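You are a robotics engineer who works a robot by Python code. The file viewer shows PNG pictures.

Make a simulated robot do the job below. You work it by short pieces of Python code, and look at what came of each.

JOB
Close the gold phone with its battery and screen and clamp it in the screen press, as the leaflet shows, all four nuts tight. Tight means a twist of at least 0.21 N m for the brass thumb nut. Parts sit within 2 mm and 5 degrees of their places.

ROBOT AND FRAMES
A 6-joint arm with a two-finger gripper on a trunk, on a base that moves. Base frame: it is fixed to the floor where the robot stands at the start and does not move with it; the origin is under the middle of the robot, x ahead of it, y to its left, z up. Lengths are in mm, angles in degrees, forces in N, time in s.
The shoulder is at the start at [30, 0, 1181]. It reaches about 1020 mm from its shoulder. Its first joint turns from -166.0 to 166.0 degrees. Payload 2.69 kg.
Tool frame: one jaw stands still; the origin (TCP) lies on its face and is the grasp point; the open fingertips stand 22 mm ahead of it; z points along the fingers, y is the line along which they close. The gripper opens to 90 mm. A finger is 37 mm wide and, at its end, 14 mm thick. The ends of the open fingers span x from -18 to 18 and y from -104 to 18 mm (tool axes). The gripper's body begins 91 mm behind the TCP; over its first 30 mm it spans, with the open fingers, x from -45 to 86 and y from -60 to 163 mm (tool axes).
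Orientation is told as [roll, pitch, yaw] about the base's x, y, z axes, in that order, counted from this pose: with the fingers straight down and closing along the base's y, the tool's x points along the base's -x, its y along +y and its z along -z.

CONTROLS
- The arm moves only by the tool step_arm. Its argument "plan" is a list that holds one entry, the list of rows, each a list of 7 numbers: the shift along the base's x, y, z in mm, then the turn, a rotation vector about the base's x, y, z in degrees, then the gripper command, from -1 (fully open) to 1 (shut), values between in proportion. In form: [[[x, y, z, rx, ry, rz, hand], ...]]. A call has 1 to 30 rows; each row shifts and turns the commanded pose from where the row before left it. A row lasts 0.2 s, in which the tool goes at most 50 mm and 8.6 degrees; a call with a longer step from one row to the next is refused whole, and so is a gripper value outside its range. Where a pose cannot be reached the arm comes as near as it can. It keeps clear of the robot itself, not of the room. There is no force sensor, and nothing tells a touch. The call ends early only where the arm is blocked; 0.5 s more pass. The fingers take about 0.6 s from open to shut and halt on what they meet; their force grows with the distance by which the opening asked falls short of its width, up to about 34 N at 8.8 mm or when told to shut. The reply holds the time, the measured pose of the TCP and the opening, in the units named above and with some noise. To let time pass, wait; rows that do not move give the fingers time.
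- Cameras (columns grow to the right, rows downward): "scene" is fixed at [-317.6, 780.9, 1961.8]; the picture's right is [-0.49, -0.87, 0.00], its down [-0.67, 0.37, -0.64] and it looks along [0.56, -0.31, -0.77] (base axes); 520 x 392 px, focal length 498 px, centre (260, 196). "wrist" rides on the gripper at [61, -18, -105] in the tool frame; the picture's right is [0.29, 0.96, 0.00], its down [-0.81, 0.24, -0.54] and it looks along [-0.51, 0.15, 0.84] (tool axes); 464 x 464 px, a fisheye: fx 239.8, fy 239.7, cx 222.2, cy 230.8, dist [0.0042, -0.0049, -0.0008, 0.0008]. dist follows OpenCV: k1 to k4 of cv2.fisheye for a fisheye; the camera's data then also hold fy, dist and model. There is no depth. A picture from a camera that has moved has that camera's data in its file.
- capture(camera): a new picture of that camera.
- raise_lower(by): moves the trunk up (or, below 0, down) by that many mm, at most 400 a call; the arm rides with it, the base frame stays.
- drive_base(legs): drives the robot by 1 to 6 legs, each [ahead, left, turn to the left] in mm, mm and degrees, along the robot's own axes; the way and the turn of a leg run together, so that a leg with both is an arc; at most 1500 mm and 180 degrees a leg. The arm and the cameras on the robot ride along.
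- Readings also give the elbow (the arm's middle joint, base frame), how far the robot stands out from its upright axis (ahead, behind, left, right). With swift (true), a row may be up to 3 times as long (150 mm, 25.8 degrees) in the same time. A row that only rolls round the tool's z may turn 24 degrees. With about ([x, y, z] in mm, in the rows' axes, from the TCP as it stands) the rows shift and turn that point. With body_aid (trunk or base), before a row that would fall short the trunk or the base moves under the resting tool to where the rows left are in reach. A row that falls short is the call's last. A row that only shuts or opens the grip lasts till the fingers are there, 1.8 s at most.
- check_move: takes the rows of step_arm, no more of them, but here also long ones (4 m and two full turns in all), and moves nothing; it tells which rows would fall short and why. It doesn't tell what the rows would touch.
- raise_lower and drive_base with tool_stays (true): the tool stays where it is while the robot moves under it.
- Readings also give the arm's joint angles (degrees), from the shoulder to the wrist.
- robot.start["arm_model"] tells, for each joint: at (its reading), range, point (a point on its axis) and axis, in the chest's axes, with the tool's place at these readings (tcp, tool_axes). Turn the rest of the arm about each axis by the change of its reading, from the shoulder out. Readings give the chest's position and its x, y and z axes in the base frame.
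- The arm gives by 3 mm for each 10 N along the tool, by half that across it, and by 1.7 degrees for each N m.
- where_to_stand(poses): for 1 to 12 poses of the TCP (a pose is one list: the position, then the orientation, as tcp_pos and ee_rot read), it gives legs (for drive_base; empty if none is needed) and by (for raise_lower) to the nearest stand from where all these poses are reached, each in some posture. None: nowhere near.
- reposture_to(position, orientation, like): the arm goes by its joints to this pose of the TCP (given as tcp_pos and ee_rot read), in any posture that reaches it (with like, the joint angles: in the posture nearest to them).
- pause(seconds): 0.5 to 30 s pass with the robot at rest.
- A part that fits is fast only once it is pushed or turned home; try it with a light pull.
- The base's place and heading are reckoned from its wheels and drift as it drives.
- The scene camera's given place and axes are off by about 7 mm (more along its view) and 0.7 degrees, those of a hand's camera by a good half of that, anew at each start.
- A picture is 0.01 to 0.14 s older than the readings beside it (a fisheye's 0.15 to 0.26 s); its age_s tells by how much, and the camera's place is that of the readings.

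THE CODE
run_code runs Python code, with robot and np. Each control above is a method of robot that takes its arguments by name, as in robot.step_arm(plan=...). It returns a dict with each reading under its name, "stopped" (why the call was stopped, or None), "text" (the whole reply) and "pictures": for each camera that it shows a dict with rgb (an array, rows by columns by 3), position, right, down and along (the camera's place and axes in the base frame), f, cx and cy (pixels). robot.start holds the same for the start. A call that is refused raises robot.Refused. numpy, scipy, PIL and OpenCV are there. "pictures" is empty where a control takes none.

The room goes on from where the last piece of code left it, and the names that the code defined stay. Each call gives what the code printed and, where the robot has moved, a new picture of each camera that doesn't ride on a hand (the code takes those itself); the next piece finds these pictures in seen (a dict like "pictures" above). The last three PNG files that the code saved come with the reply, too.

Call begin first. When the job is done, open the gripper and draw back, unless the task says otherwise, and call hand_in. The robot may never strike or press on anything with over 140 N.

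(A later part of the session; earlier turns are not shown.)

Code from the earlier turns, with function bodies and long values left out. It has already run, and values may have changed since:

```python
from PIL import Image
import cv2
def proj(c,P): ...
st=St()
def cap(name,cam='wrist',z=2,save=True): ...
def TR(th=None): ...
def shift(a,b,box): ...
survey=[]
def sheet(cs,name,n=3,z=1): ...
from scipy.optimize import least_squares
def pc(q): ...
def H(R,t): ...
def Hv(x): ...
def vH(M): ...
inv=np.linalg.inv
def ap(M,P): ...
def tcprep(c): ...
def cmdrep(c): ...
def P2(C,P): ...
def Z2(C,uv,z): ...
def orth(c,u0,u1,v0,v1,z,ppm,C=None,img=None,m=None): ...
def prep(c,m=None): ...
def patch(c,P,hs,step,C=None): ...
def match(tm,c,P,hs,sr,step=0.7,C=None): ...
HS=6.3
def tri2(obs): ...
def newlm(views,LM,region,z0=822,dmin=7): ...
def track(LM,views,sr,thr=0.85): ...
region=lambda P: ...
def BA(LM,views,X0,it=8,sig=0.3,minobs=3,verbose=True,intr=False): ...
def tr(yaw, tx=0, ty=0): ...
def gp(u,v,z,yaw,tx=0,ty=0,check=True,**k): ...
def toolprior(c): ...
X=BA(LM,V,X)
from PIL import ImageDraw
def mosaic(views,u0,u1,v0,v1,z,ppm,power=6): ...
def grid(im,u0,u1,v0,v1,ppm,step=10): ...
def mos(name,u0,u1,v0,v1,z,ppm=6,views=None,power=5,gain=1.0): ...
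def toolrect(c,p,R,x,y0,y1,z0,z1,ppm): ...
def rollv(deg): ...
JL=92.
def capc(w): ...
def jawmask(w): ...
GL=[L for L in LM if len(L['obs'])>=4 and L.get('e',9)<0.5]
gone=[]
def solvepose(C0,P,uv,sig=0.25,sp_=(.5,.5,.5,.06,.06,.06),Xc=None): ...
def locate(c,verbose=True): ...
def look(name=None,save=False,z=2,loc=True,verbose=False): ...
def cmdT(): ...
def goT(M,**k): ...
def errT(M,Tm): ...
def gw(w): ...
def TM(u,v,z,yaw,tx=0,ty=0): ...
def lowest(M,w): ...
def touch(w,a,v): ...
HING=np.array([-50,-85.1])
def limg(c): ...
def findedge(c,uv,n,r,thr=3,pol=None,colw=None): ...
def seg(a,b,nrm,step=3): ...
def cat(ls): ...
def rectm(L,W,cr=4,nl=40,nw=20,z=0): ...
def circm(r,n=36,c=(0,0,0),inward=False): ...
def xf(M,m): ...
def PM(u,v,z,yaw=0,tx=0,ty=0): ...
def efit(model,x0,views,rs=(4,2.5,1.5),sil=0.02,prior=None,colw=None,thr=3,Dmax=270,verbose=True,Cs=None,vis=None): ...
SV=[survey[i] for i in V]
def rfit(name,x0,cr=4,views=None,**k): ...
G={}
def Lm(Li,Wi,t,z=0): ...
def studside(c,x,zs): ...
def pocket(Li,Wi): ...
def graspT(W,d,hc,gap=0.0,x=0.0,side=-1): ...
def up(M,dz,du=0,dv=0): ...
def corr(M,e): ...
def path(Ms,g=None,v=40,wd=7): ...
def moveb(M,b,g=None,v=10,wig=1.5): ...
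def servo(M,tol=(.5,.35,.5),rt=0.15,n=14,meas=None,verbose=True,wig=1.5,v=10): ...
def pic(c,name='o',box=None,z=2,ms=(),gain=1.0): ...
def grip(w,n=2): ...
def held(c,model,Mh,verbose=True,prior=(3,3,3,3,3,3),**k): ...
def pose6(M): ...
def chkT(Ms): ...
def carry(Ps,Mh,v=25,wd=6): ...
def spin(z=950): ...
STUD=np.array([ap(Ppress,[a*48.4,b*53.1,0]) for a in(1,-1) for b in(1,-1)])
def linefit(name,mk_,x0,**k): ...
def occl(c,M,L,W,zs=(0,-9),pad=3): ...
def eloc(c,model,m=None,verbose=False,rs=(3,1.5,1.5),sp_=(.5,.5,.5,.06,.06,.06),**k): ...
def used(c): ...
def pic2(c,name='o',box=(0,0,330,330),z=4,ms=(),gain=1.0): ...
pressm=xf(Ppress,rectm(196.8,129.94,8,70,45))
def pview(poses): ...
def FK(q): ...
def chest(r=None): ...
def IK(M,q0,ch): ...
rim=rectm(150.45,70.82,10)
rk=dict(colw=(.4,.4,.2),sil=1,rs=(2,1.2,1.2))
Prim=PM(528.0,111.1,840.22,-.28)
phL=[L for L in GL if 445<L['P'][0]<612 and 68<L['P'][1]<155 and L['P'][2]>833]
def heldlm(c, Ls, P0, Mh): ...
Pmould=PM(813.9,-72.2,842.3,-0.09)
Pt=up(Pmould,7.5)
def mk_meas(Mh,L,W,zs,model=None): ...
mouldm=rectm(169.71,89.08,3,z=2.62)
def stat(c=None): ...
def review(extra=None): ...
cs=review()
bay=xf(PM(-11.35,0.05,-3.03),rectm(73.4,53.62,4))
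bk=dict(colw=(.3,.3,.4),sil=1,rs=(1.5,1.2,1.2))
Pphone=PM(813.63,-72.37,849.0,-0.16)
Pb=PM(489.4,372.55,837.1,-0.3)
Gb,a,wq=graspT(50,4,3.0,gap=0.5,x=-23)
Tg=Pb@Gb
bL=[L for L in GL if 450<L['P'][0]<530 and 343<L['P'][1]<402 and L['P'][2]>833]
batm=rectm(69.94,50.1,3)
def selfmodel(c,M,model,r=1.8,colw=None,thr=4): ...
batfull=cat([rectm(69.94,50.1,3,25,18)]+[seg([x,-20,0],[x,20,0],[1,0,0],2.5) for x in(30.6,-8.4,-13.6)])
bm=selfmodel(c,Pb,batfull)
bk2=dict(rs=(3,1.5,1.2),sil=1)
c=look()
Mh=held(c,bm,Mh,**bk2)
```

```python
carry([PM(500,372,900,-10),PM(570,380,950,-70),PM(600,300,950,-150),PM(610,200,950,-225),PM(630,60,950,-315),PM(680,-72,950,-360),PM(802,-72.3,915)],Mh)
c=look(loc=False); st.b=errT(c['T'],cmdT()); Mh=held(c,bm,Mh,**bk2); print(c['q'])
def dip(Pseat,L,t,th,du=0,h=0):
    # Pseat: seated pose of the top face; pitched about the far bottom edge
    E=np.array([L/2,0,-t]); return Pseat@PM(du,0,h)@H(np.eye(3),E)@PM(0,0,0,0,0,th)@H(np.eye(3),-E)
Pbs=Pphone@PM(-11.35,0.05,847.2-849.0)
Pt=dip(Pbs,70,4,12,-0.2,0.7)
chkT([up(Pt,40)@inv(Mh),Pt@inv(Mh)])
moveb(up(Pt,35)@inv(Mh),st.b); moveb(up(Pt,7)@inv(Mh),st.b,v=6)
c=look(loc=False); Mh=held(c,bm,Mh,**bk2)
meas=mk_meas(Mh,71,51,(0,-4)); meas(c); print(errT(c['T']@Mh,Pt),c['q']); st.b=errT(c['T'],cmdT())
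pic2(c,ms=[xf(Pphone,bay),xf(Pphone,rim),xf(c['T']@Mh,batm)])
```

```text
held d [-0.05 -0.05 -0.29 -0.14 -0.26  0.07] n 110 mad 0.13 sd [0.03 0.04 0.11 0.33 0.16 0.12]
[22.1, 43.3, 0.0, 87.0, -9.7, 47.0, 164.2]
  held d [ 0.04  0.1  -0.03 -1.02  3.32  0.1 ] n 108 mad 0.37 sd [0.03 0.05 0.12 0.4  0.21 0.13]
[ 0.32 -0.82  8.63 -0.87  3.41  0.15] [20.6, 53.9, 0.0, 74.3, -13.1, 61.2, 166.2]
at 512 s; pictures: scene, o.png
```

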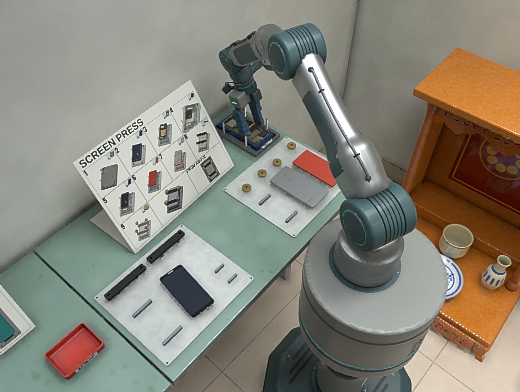

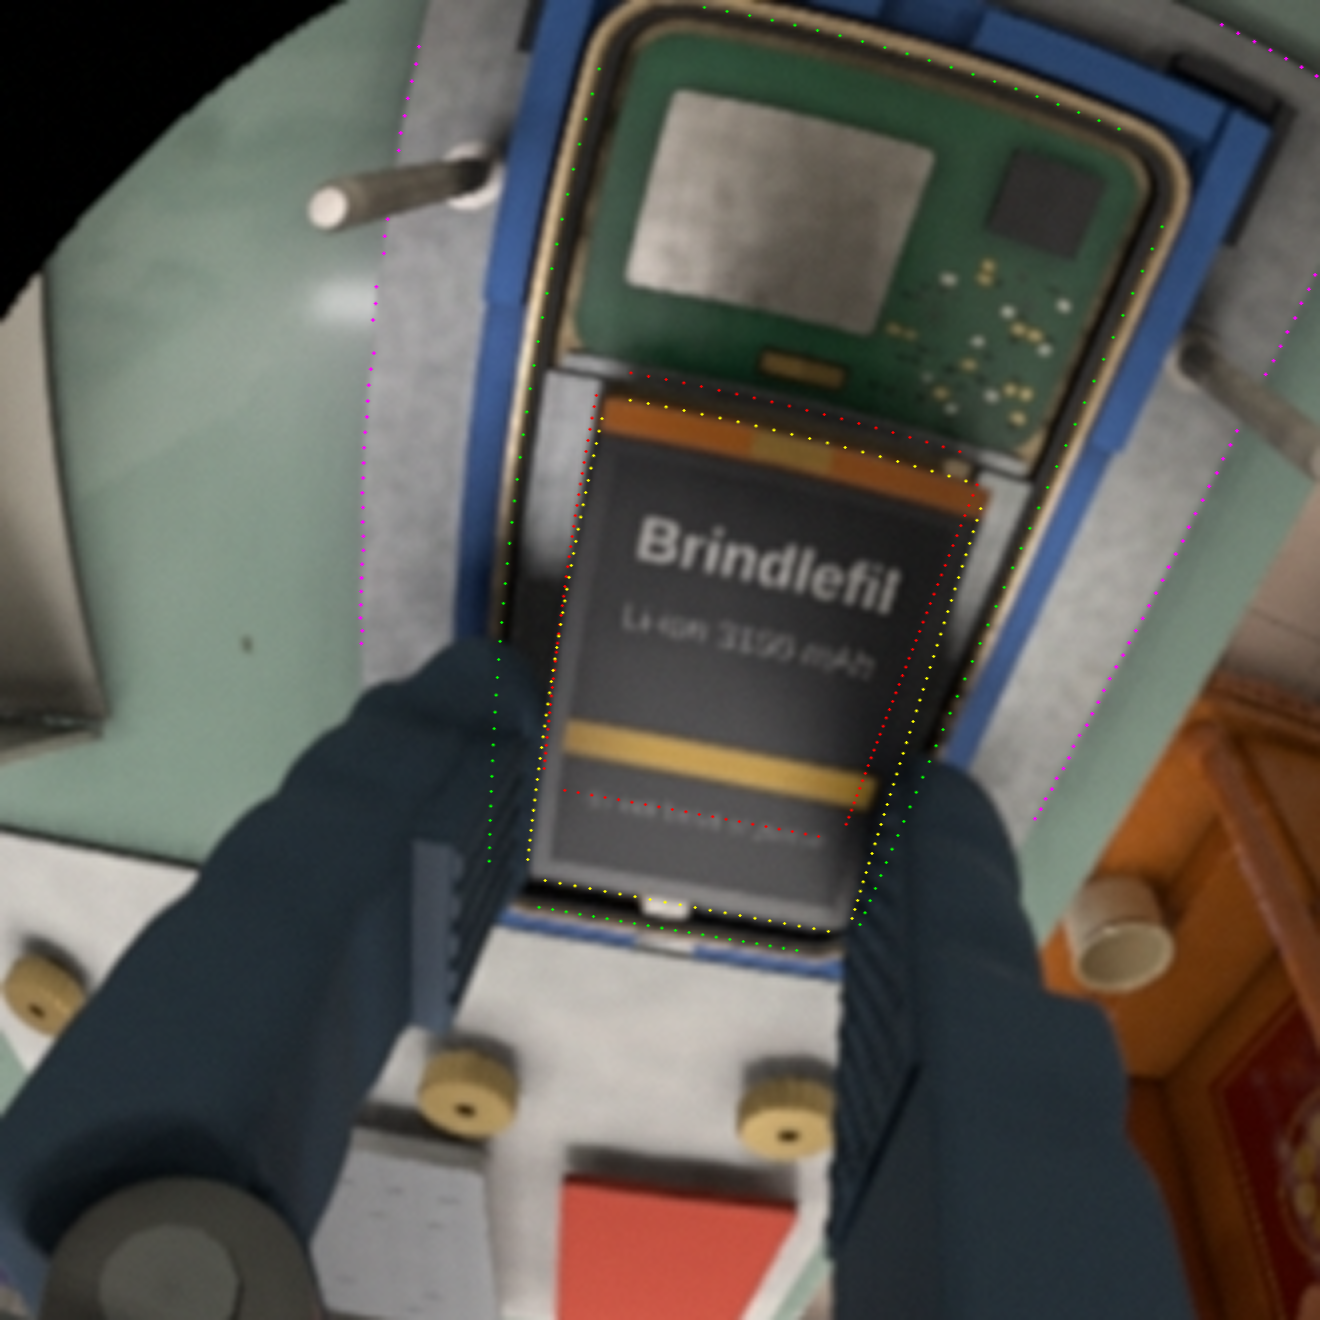

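```python
cA,cB,cC=survey[-3],survey[-2],survey[-1]
for box in [(158,122,228,155),(150,176,215,205),(152,100,240,125)]:
    print(shift(cA,cB,box),shift(cB,cC,box))
print([x['w'] for x in (cA,cB,cC)])
sc_=cap('sc','scene',save=False)
Image.fromarray(cv2.resize(sc_['rgb'][80:165,205:290],None,fx=12,fy=12,interpolation=cv2.INTER_CUBIC)).save('o.png')
def jawpts(Tm,w,hw=14.5):
    c_=capc(w); d=(c_-HING)/JL; n=np.array([-d[1],d[0]])
    return ap(Tm,[[x,*(c_-d*s_+n*k)] for x in(-hw,hw) for s_ in(-3,5,15,25) for k in(17,)])
print(STUD); print(jawpts(Pt@inv(Mh),48.3)); print(jawpts(c['T'],48.3))
```

```text
[ 0.14 -0.07] [ 0.05 -0.  ]
[-0.86  0.18] [ 0.89 -0.  ]
[2.31 0.59] [26.21  6.49]
[48.3, 48.3, 48.3]
[[ 862.33  -19.72  834.17]
 [ 862.15 -125.92  834.17]
 [ 765.53  -19.56  834.17]
 [ 765.35 -125.76  834.17]]
[[768.18 -20.96 860.93]
 [769.44 -20.73 868.83]
 [771.01 -20.44 878.7 ]
 [772.59 -20.15 888.57]
 [796.81 -21.3  856.37]
 [798.07 -21.07 864.27]
 [799.65 -20.78 874.14]
 [801.23 -20.49 884.01]]
[[768.75 -21.77 870.89]
 [770.48 -21.42 878.7 ]
 [772.64 -20.97 888.45]
 [774.8  -20.53 898.2 ]
 [797.07 -22.12 864.64]
 [798.8  -21.77 872.44]
 [800.96 -21.32 882.2 ]
 [803.12 -20.88 891.95]]
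at 512 s; pictures: o.png
```

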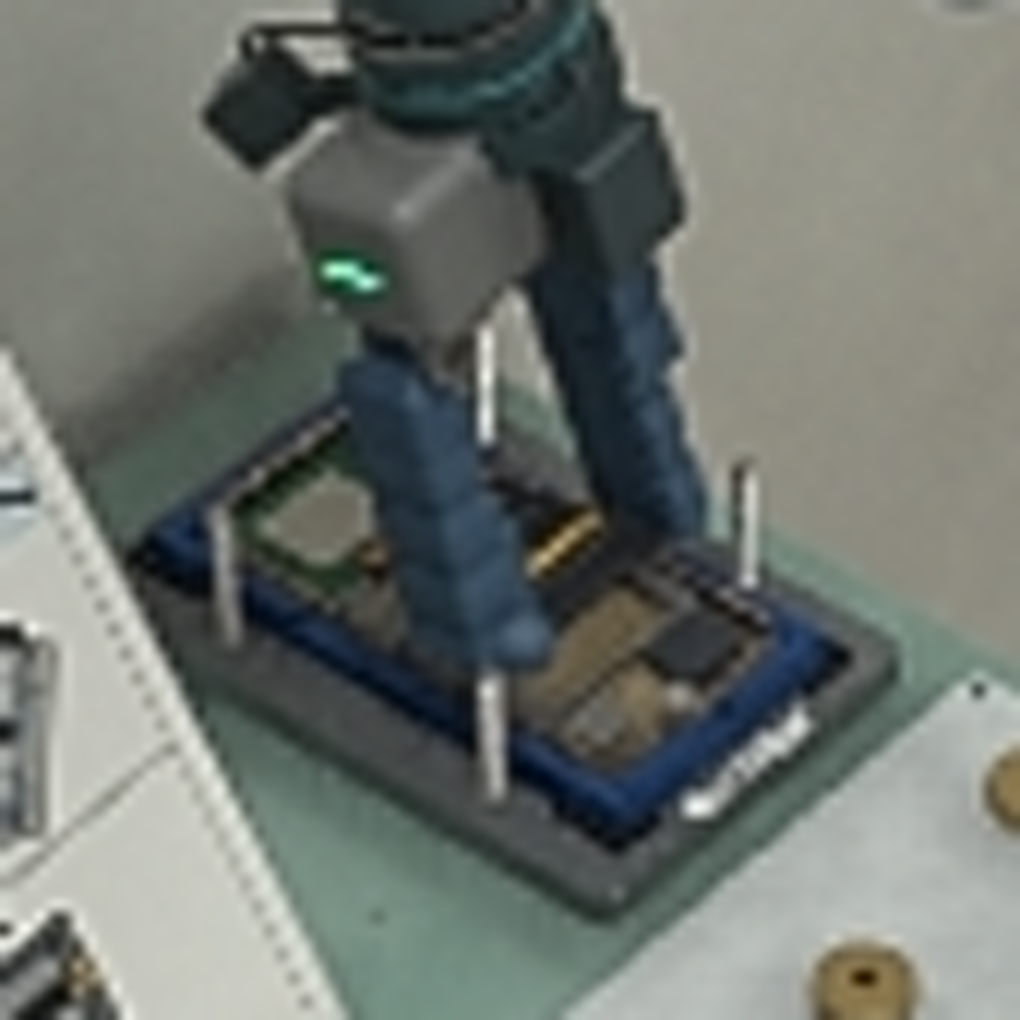

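```python
Mh=held(cB,bm,held(cA,bm,inv(cA['T'])@PM(489.63,371.14,851.76,-.34,.39,-.26),**bk2),**bk2)
print(errT(c['T']@Mh,Pt))
def sproj(P): return proj(sc_,np.asarray(P,float)@TR().T)
im=cv2.resize(sc_['rgb'][80:165,205:290],None,fx=12,fy=12,interpolation=cv2.INTER_CUBIC)
soff=(np.array([497,797])+.5)/12-.5+[205,80]-sproj(STUD[2]); print(soff)
def sdraw(im,P,col,o=(205,80),z=12):
    for q in (sproj(P)+soff-o+.5)*z-.5: cv2.circle(im,tuple(np.round(q).astype(int)),3,col,-1)
sdraw(im,np.r_[STUD,STUD+[0,0,46]],(255,0,0)); sdraw(im,jawpts(c['T'],48.3),(0,255,0))
sdraw(im,ap(c['T'],[[x,*capc(48.3)] for x in(-13,13)]),(255,255,0))
Image.fromarray(im).save('o.png')
```

```text
held d [ 0.01  0.    0.   -0.03  0.01  0.  ] n 109 mad 0.09 sd [0.03 0.04 0.09 0.3  0.14 0.1 ]
  held d [-0.06 -0.06 -0.3  -0.12 -0.27  0.05] n 110 mad 0.13 sd [0.03 0.04 0.1  0.33 0.16 0.12]
[ 0.29 -0.93  8.66  0.08  0.09 -0.17]
[1.17 1.07]
at 512 s; pictures: o.png
```

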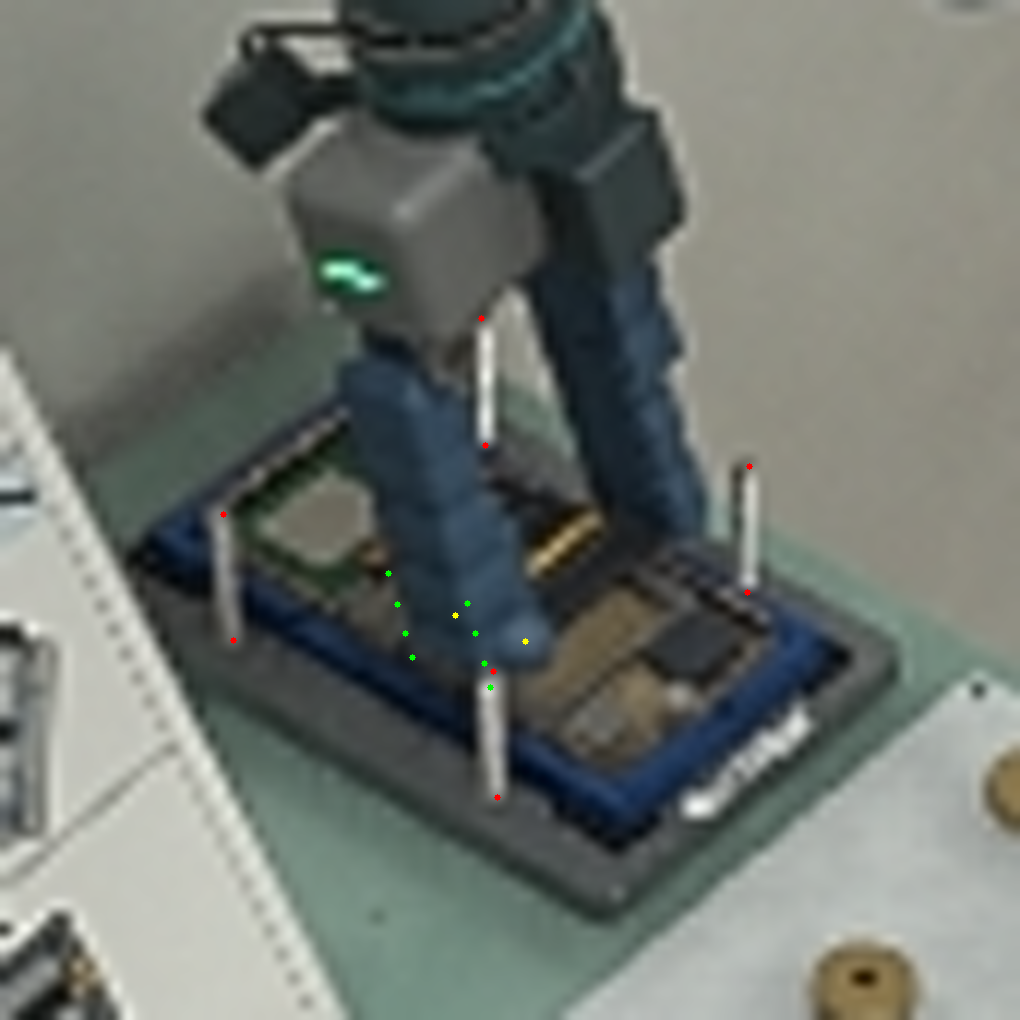

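```python
bay_far=cat([tuple(x[bay[0][:,0]>24] for x in bay)])
def measP(c):
    # camera pose from the phone's inner features and the press outline
    T1=eloc(c,pressm,occl(c,toolprior(c)@Mh,71,51,(0,-4),2)&occl(c,Pmould,171,90,(3,-8),2))
    Cv0=Prim@inv(Pphone)@c['C']; m0=c['m']; c['m']=occl(c,T1@Mh,71,51,(0,-4),1); P=[];U=[]
    for L in phL:
        if L['P'][0]<556: continue
        r=match(L['tm'],c,L['P'],HS,2.5,C=Cv0)
        if r and r[1]>0.85: P.append(L['P']);U.append(r[0])
    c['m']=m0
    if len(P)>4:
        P=ap(Pphone@inv(Prim),np.array(P)); c['C'],x=solvepose(c['C'],P,np.array(U),sig=0.5,sp_=(.25,.25,.25,.04,.04,.04)); c['T']=c['C']@inv(X); measP.x=(len(P),x[:3])
    return c['T']
st.b[2]-=0.8
for dz in (6,4,2.5):
    moveb(up(Pt,dz)@inv(Mh),st.b,v=3); c=look(loc=False); measP(c); e=errT(c['T']@Mh,up(Pt,dz)); print(dz,e,measP.x,shift(cB,c,(158,122,228,155)),c['w'])
    st.b[:2]+=0.5*e[:2]
    if e[2]>2: break
```

```text
6 [-0.04 -0.36  0.9   0.09  0.08 -0.17] (16, array([-0.03,  0.02, -0.08])) [0.04 0.03] 48.3
4 [ 0.41 -0.55  1.3   0.07  0.14 -0.19] (16, array([-0.04,  0.07, -0.06])) [0.06 0.03] 48.3
2.5 [-0.65 -0.58  1.18  0.13  0.12 -0.18] (17, array([-0.07,  0.06, -0.14])) [0.06 0.03] 48.3
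at 515 s; pictures: scene
```

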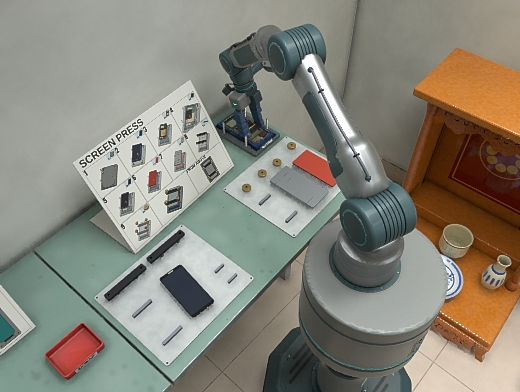

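```python
st.b[2]+=1.0
c=servo(up(Pt,2.8,0,-0.25)@inv(Mh),tol=(.45,.4,.7),rt=0.3,meas=measP,n=5)
for dz in (0.3,):
    moveb(up(Pt,dz,0,-0.25)@inv(Mh),st.b,v=3); c=look(loc=False); measP(c); e=errT(c['T']@Mh,Pt); print(dz,e,measP.x,shift(cB,c,(158,122,228,155)),c['w'])
print('far bottom edge',ap(inv(Pbs)@c['T']@Mh,[[35,25,-4],[35,-25,-4]]),lowest(c['T'],c['w']))
pic2(c,ms=[xf(Pphone,bay),xf(c['T']@Mh,batm)])
```

```text
servo it 1 err [-0.13 -0.27  0.11  0.13  0.11 -0.16] bias [ 3.02  0.23 -0.74  0.23  0.03 -0.06] w 48.3
0.3 [-0.32  0.18  1.21  0.07  0.1  -0.17] (14, array([ 0.1 ,  0.05, -0.06])) [0.07 0.01] 48.3
far bottom edge [[ 34.54  25.09  -2.12]
 [ 34.39 -24.91  -2.18]] (np.float64(853.2825832948663), np.float64(851.3971092323611))
at 517 s; pictures: scene, o.png
```

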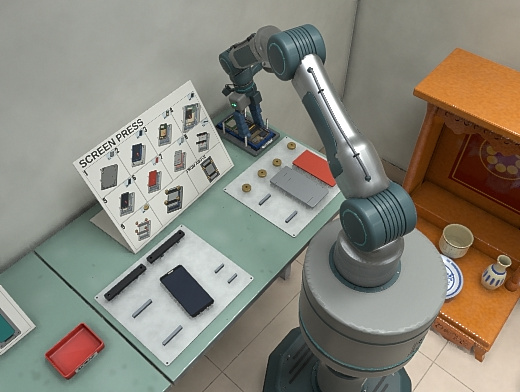

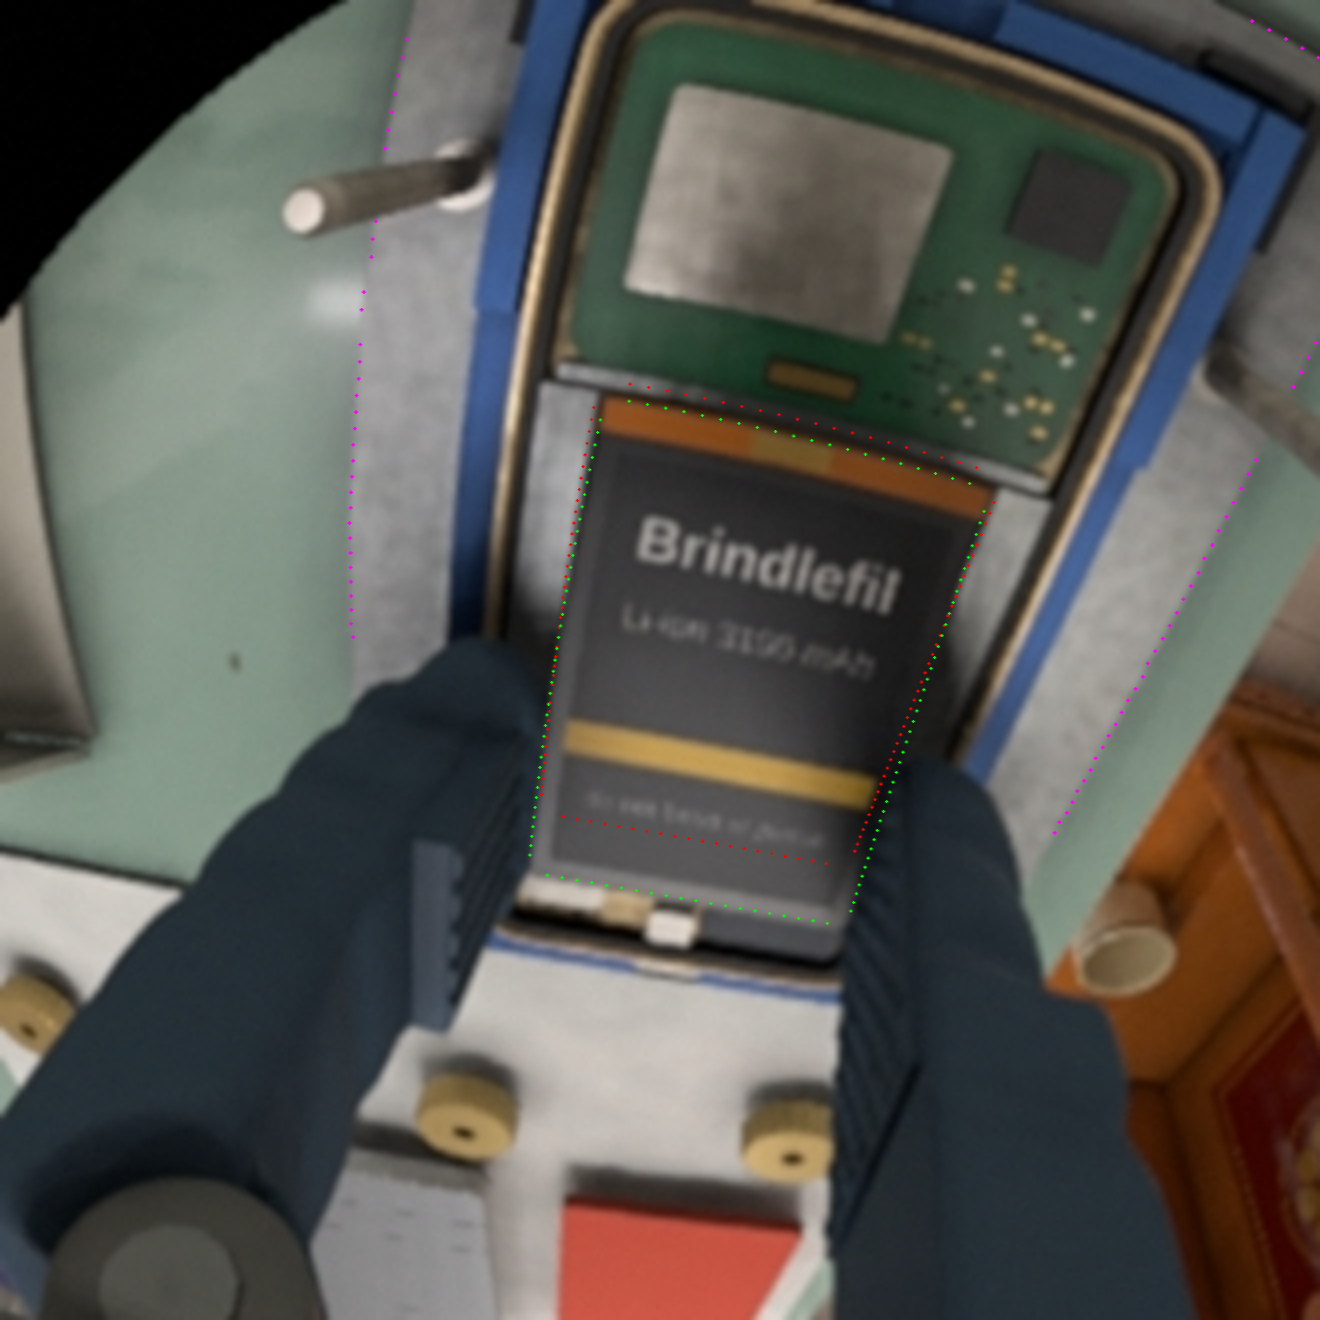

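```python
path([up(cmdT(),-1.8,0.3,-0.2)]); c=look(loc=False); measP(c); e=errT(c['T']@Mh,Pt); print(e,shift(cB,c,(158,122,228,155)))
print('far bottom edge',ap(inv(Pbs)@c['T']@Mh,[[35,25,-4],[35,-25,-4]]),lowest(c['T'],c['w']))
if abs(e[1])<0.9 and abs(e[0])<0.9:
    grip(51.5,3); c=look(loc=False); measP(c); print(c['w'],errT(c['T']@Mh,Pt))
pic2(c,ms=[xf(Pphone,bay),xf(Pbs,batm)])
```

```text
[-0.85 -0.45 -0.73  0.18 -0.01 -0.13] [0.08 0.02]
far bottom edge [[ 34.01  24.5   -3.95]
 [ 33.9  -25.5   -4.11]] (np.float64(851.284754088699), np.float64(849.5140397522888))
51.3 [-0.28  0.58 -0.42 -0.05 -0.35 -0.19]
at 519 s; pictures: scene, o.png
```

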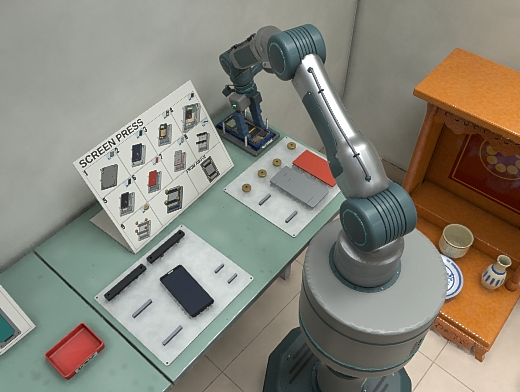

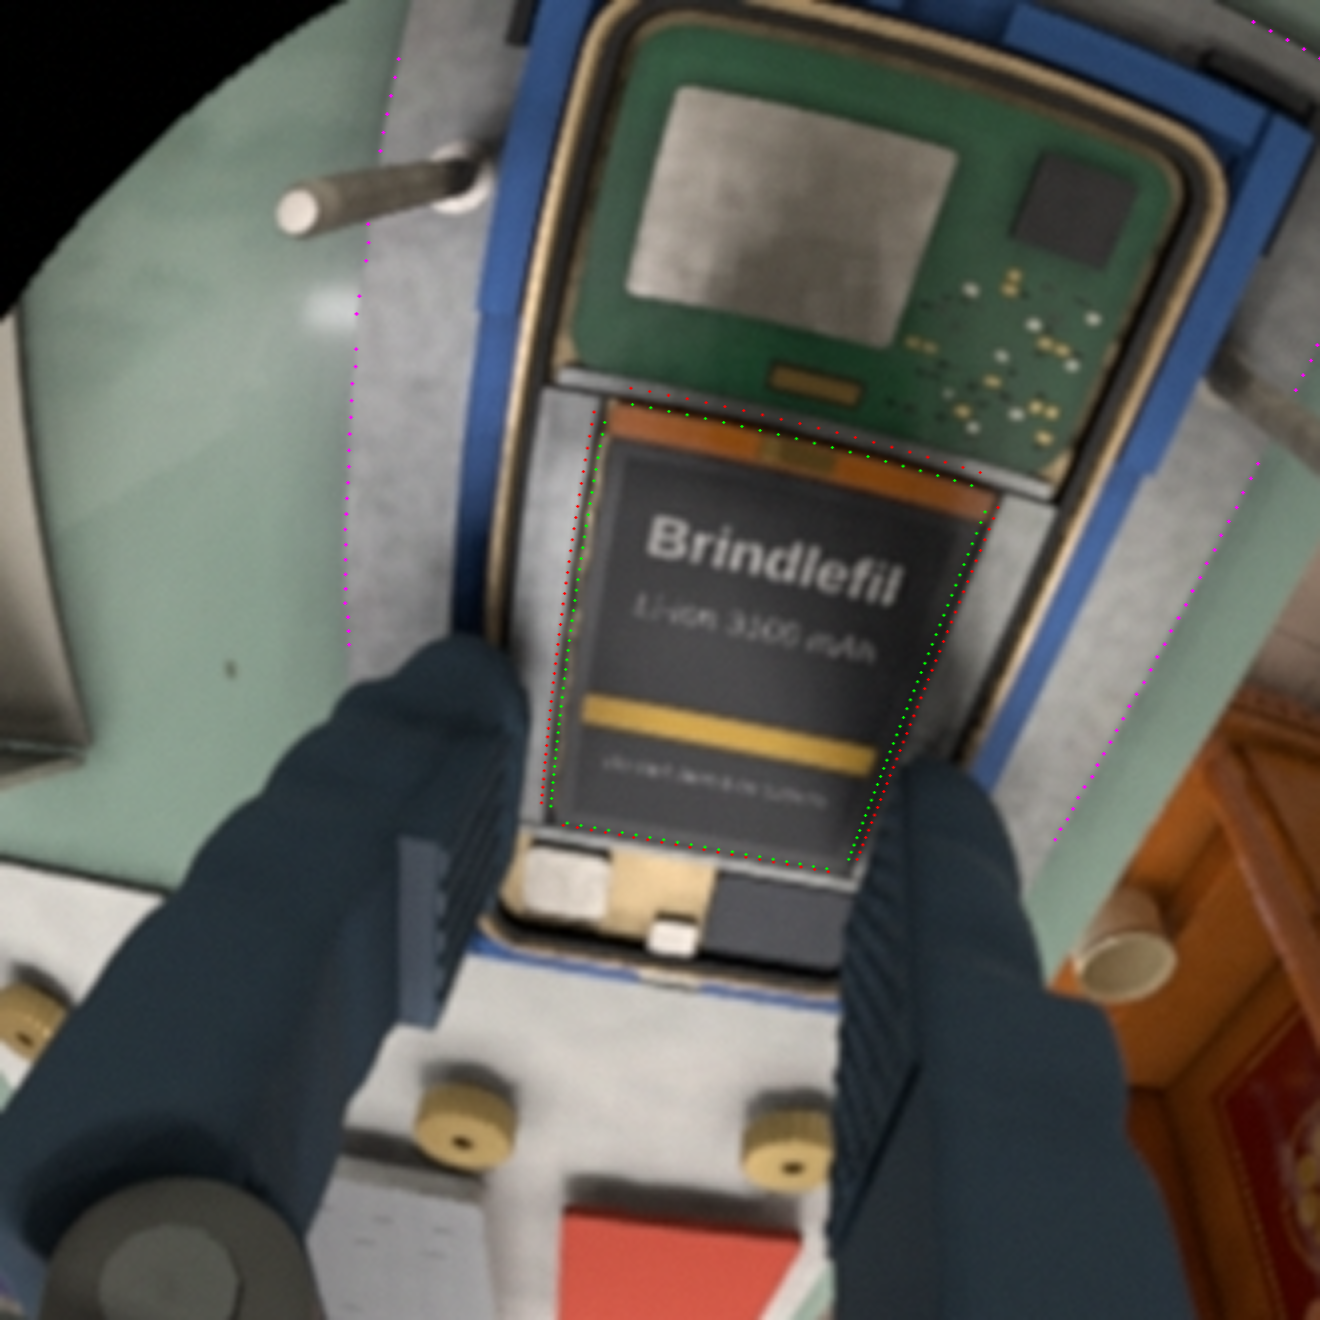

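```python
path([up(cmdT(),6,4,-1),up(cmdT(),45,10,-1)],v=8); grip(90)
cs=review()
inner=cat([seg([x,-20,0],[x,20,0],[1,0,0],2.5) for x in(30.6,-8.4,-13.6)])
bm_in=tuple(x[(bm[0][:,0]>-30)|(abs(bm[1][:,0])>0.5)] for x in bm)
x=efit(lambda x: xf(Pbs@Hv(x),bm_in),[0,-.8,0,0,0,0],cs,rs=(2,1.2,1.2),sil=1)
for c in cs: heldlm(c,bL,Pb,inv(c['T'])@Pbs@PM(0,-.8,0))
efit(lambda x: xf(PM(*x),rim),[814,-72.2,849.,0],cs,**rk)
pic(cs[1],'o',(100,0,300,220),6)
```

```text
eloc d [ 0.38 -0.32  0.37  0.02 -0.   -0.01] n 147 mad 0.08 sd [0.07 0.07 0.08 0.04 0.03 0.02]
  eloc d [ 0.42  0.44  1.    0.01  0.08 -0.01] n 164 mad 0.15 sd [0.11 0.07 0.07 0.04 0.03 0.02]
  eloc d [-0.34  0.14  0.4   0.05  0.04 -0.01] n 107 mad 0.09 sd [0.09 0.08 0.13 0.04 0.04 0.03]
[-0.07 -0.67  0.24  4.73 -0.88 -1.57] n 312 views 3 mad 0.26 sd [0.04 0.04 0.1  0.22 0.16 0.06]
  lm n 19 d [-0.47  0.37 -0.72  3.72  1.36 -0.98] med 0.1
  lm n 15 d [-0.43 -0.01  1.84  5.49  1.33 -0.99] med 0.2
  lm n 19 d [-0.62  0.69 -1.42  1.76  1.32 -0.52] med 0.11
[813.59 -72.94 848.83  -0.07] n 351 views 3 mad 0.16 sd [0.03 0.02 0.05 0.02]
at 526 s; pictures: scene, o.png
```

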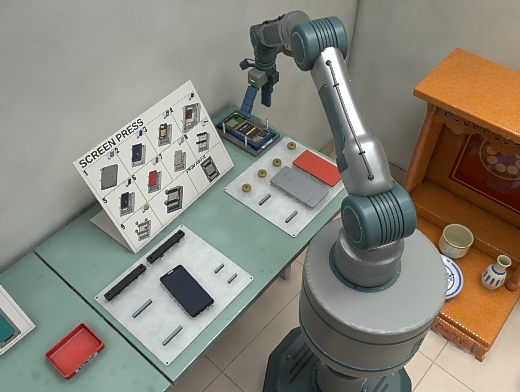

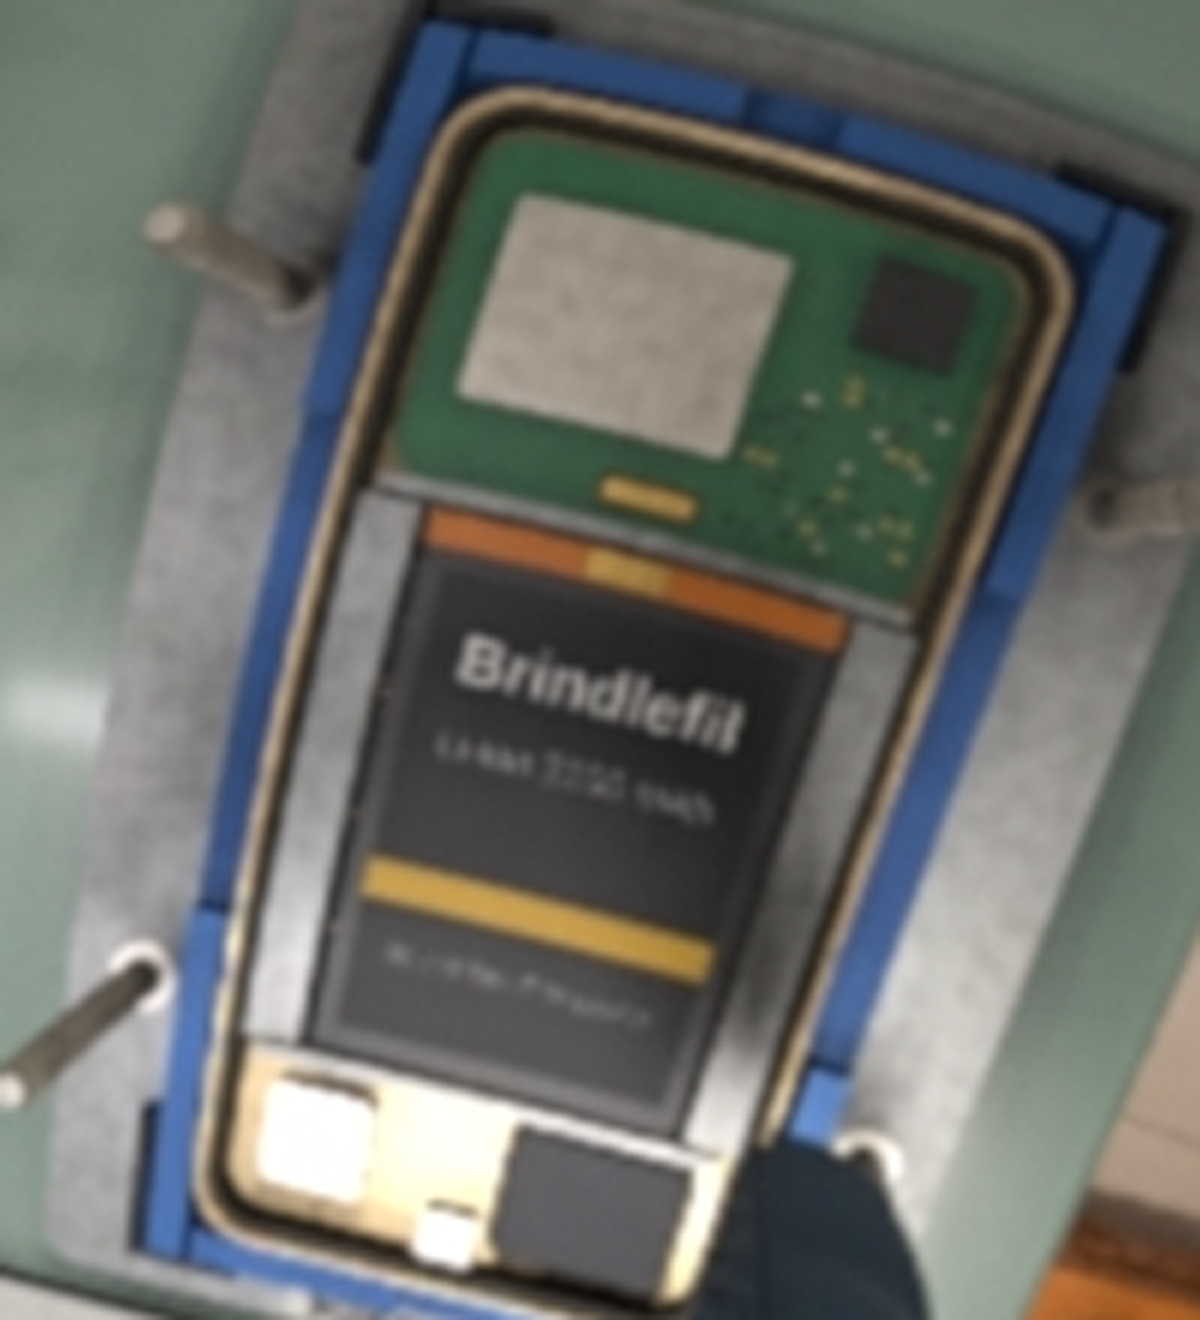

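```python
cs2=pview([(760,-170,905,-180),(740,-110,905,-180),(740,-45,905,-178),(790,-45,905,-178),(790,-110,900,-180)])
for c in cs2: eloc(c,pressm,occl(c,Pmould,171,90,(3,-9),2),True)
def lmfit(cs,Ls,P0,Pg,verbose=True,sr=2.5):
    for it in range(2):
        D=[]
        for c in cs:
            Cv=P0@inv(Pg)@c['C']; P=[];U=[]
            for L in Ls:
                r=match(L['tm'],c,L['P'],HS,sr,C=Cv)
                if r and r[1]>0.85: P.append(L['P']);U.append(r[0])
            if P: D.append((c['C'],ap(inv(P0),np.array(P)),np.array(U)))
        o=least_squares(lambda x:np.concatenate([(P2(C,ap(Pg@Hv(x),P))-U).ravel() for C,P,U in D]),np.zeros(6),loss='soft_l1',f_scale=0.3); Pg=Pg@Hv(o.x)
    if verbose: print('lmfit',pose6(Pg),'n',len(o.fun)//2,'med',np.median(abs(o.fun)).round(2),'sd',0.3*np.sqrt(np.diag(inv(o.jac.T@o.jac))))
    return Pg
Pp2=lmfit(cs+cs2,phL,Prim,Pphone); Pb2=lmfit(cs+cs2,bL,Pb,Pbs@PM(0,-.8,0))
print('battery in phone',pose6(inv(Pp2)@Pb2)); print(ap(inv(Pp2)@Pb2,[[a*35,b*25,0] for a in(1,-1) for b in(1,-1)]))
sheet([pic(c,None,(100,0,330,260),4) for c in (cs2[0],cs2[2])],'o',2)
```

```text
eloc d [-0.44 -0.16 -0.42  0.   -0.02  0.01] n 62 mad 0.10 sd [0.17 0.21 0.24 0.04 0.04 0.04]
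  eloc d [ 0.45  0.16  0.82 -0.01  0.04  0.03] n 141 mad 0.09 sd [0.09 0.07 0.08 0.04 0.04 0.02]
  eloc d [-0.89  0.29 -0.47 -0.04 -0.06  0.04] n 142 mad 0.12 sd [0.09 0.06 0.08 0.04 0.03 0.02]
  eloc d [ 0.42 -0.36  0.15 -0.01  0.01  0.06] n 158 mad 0.12 sd [0.08 0.06 0.08 0.04 0.04 0.02]
  eloc d [ 0.19  0.16  0.37 -0.    0.05 -0.19] n 145 mad 0.09 sd [0.07 0.07 0.07 0.04 0.03 0.02]
lmfit [813.3  -72.82 848.6    0.     0.25  -0.14] n 257 med 0.28 sd [0.03 0.03 0.06 0.15 0.06 0.03]
lmfit [802.07 -73.04 847.48   1.52   1.02  -0.66] n 136 med 0.32 sd [0.03 0.03 0.11 0.38 0.34 0.1 ]
battery in phone [-11.22  -0.24  -1.16   1.52   0.77  -0.52]
[[ 24.    24.43  -0.97]
 [ 23.54 -25.55  -2.3 ]
 [-45.99  25.06  -0.03]
 [-46.45 -24.92  -1.36]]
at 532 s; pictures: scene, o.png
```

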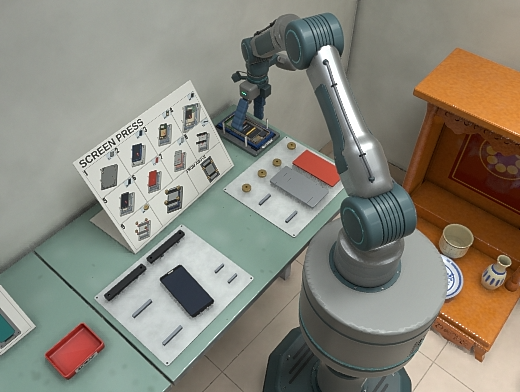

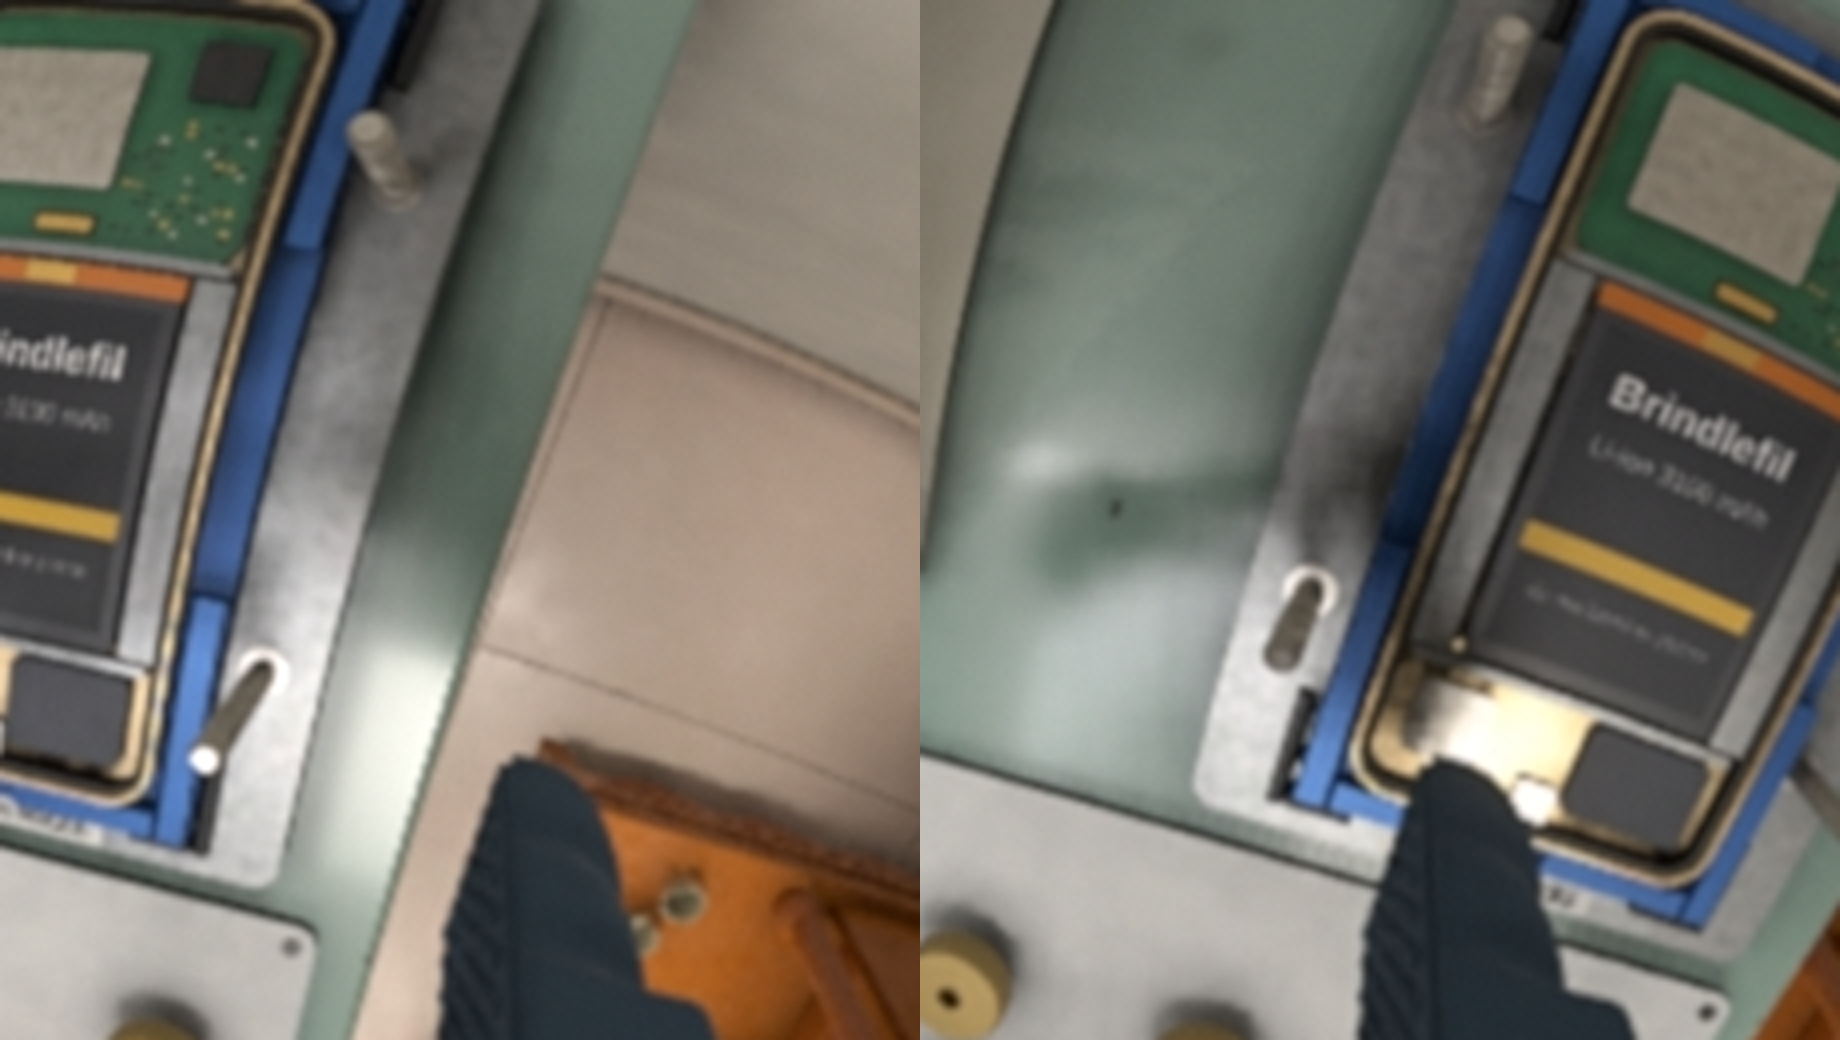

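```python
def localBA(cs,region,z0,dmin=4,keepC=False):
    ids=[next(i for i,q in enumerate(survey) if q is c) for c in cs]; C0=[c['C'].copy() for c in cs]
    L2=[]; newlm(ids,L2,region,z0=z0,dmin=dmin)
    for sr in (4,2):
        track(L2,ids,sr,0.88)
        Ls=[L for L in L2 if len(L['obs'])>=4]
        ob=np.array([(ids.index(i),j,*uv) for j,L in enumerate(Ls) for i,uv in L['obs'].items()]); ci=ob[:,0].astype(int);pj=ob[:,1].astype(int)
        n=len(cs); sg=np.array([.2,.2,.2,.05,.05,.05])
        def f(x):
            Cs=np.array([C0[i]@Hv(x[6*i:6*i+6]) for i in range(n)]); Ps=x[6*n:].reshape(-1,3)
            q=np.einsum('nji,nj->ni',Cs[ci,:3,:3],Ps[pj]-Cs[ci,:3,3]); e=(pc(q)-ob[:,2:]).ravel()/0.15
            return np.r_[np.sign(e)*np.sqrt(4*np.log1p(e*e/4)),(x[:6*n].reshape(-1,6)/sg).ravel()]
        o=least_squares(f,np.r_[np.zeros(6*n),np.concatenate([L['P'] for L in Ls])],max_nfev=25)
        e=o.fun[:2*len(ob)].reshape(-1,2)*0.15
        for j,L in enumerate(Ls): L['P']=o.x[6*n:].reshape(-1,3)[j]; L['e']=np.sqrt((e[pj==j]**2).mean())
        for i,c in enumerate(cs): c['C']=C0[i]@Hv(o.x[6*i:6*i+6]); c['T']=c['C']@inv(X)
    print(len(Ls),'med',np.median(abs(e)),'dC',abs(o.x[:6*n].reshape(-1,6)).max(0))
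    return Ls
allc=cs+cs2
Ls=localBA(allc,lambda P: 725<P[0]<905 and -120<P[1]<-25,847)
ids=[next(i for i,q in enumerate(survey) if q is c) for c in allc]
bx=(725,905,-125,-20); I=grid(mosaic(ids,*bx,847,7,2),*bx,7,10); d=ImageDraw.Draw(I)
for L in Ls:
    if L['e']<0.2 and len(L['obs'])>=5:
        x=(bx[3]-L['P'][1])*7;y=(bx[1]-L['P'][0])*7; d.ellipse([x-1,y-1,x+1,y+1],fill='red'); d.text((x+2,y-4),'%.1f'%(L['P'][2]-840),fill='cyan')
I.save('o.png')
# the same print features, as lying flat on the tray, for comparison
stripe=rectm(5.2,44.5,1,4,20); yk=dict(colw=(-.5,-.5,.5),sil=1,rs=(2.5,1.5,1.2))
BV=[c for c in SV if abs(c['C'][1,3]-372)<130]
for nm,views,P0 in [('tray',BV,Pb),('bay',allc,Pbs@PM(0,-.6,0))]:
    print(nm,end=' '); efit(lambda x: xf(P0@PM(-11+x[0],x[1],x[2],x[3],x[4]),rectm(x[5],x[6],1,4,20)),[0,0,0,0,0,5.2,44.5],views,**yk)
```

```text
83 med 0.07090286090597817 dC [0.38 0.21 0.27 0.05 0.06 0.08]
tray [-0.21 -0.03  0.63  0.02  0.12  5.87 44.85] n 413 views 9 mad 0.11 sd [0.02 0.03 0.03 0.06 0.12 0.03 0.06]
bay [-0.35 -0.3   0.77  0.09  0.03  5.59 44.64] n 356 views 8 mad 0.07 sd [0.02 0.03 0.06 0.08 0.22 0.02 0.06]
at 532 s; pictures: o.png
```

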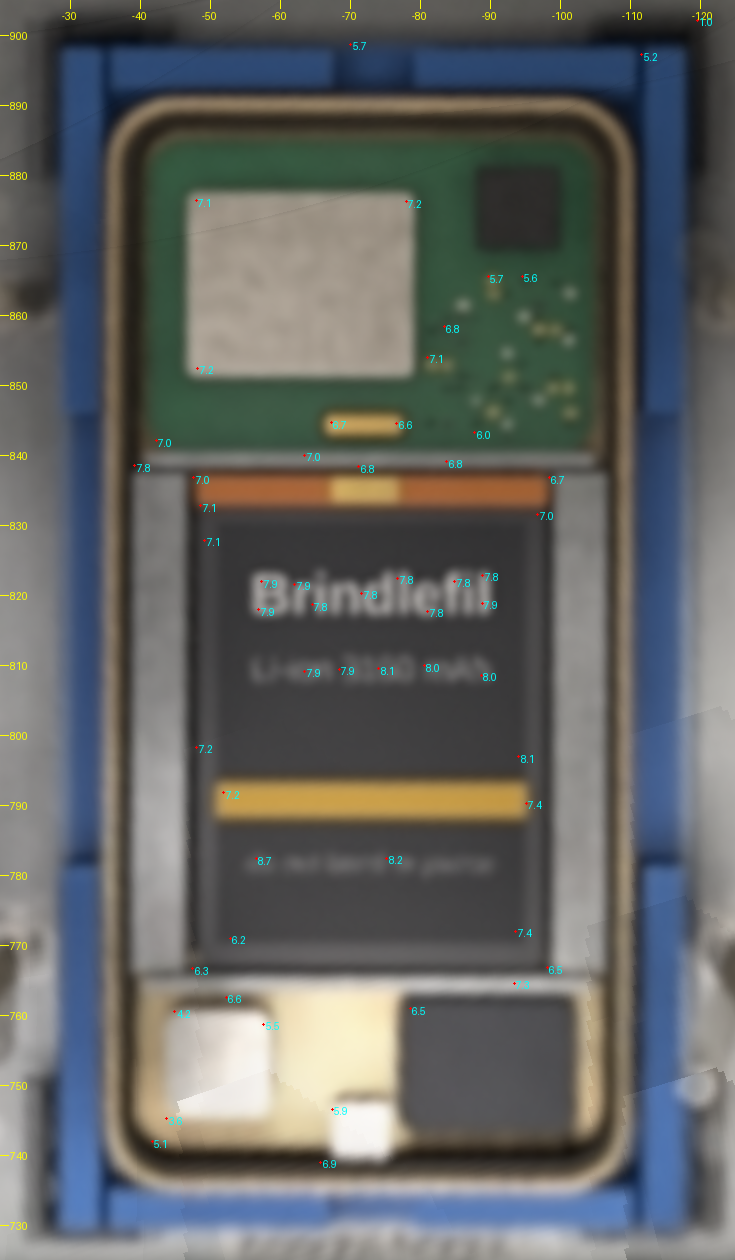

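```python
x=efit(lambda x: xf(PM(*x),rim),[813.6,-72.9,849.,0],allc,**rk)
x=efit(lambda x: xf(PM(*x),bay),[813.6,-72.9,849.,0],allc,**bk)
x=efit(lambda x: xf(PM(*x),mouldm),[813.9,-72.9,842.3,0],allc,colw=(1,0,-1))
Ps=PM(534.63,475.06,835.31,-8.34)
outs=[]
for c in survey:
    if 'C' not in c: continue
    d=ap(Ps,[0,0,0])-c['C'][:3,3]
    if np.linalg.norm(d)<215 and -d[2]/np.linalg.norm(d)<0.85 and c['m'][tuple(np.clip(P2(c['C'],ap(Ps,[0,0,0]))[::-1].astype(int),0,463))]:
        u=np.clip(P2(c['C'],ap(Ps,[0,0,0])).astype(int),100,364); outs.append((c['name'],pic(c,None,(u[0]-100,u[1]-100,u[0]+100,u[1]+100),4,gain=1.5)))
print([n for n,_ in outs])
sheet([outs[i][1] for i in (1,len(outs)//3,len(outs)//2,-1)],'o',2)
```

```text
[813.21 -72.81 848.76  -0.12] n 863 views 8 mad 0.16 sd [0.02 0.01 0.02 0.01]
[813.02 -72.78 848.89  -0.13] n 913 views 8 mad 0.45 sd [0.02 0.01 0.03 0.03]
[814.11 -73.13 843.3   -0.22] n 661 views 8 mad 0.55 sd [0.02 0.02 0.03 0.02]
['s9', 's55', 's56', 's100', 's101', 's102', 's103', 's104', 's105', 's106', 's107', 's108', 's109', 's110', 's111', 's112', 's113', 's114', 's115', 's116', 's117', 's118', 's119', 's196', 's197', 's198', 's199', 's201', 's202', 's203', 's204']
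at 532 s; pictures: o.png
```

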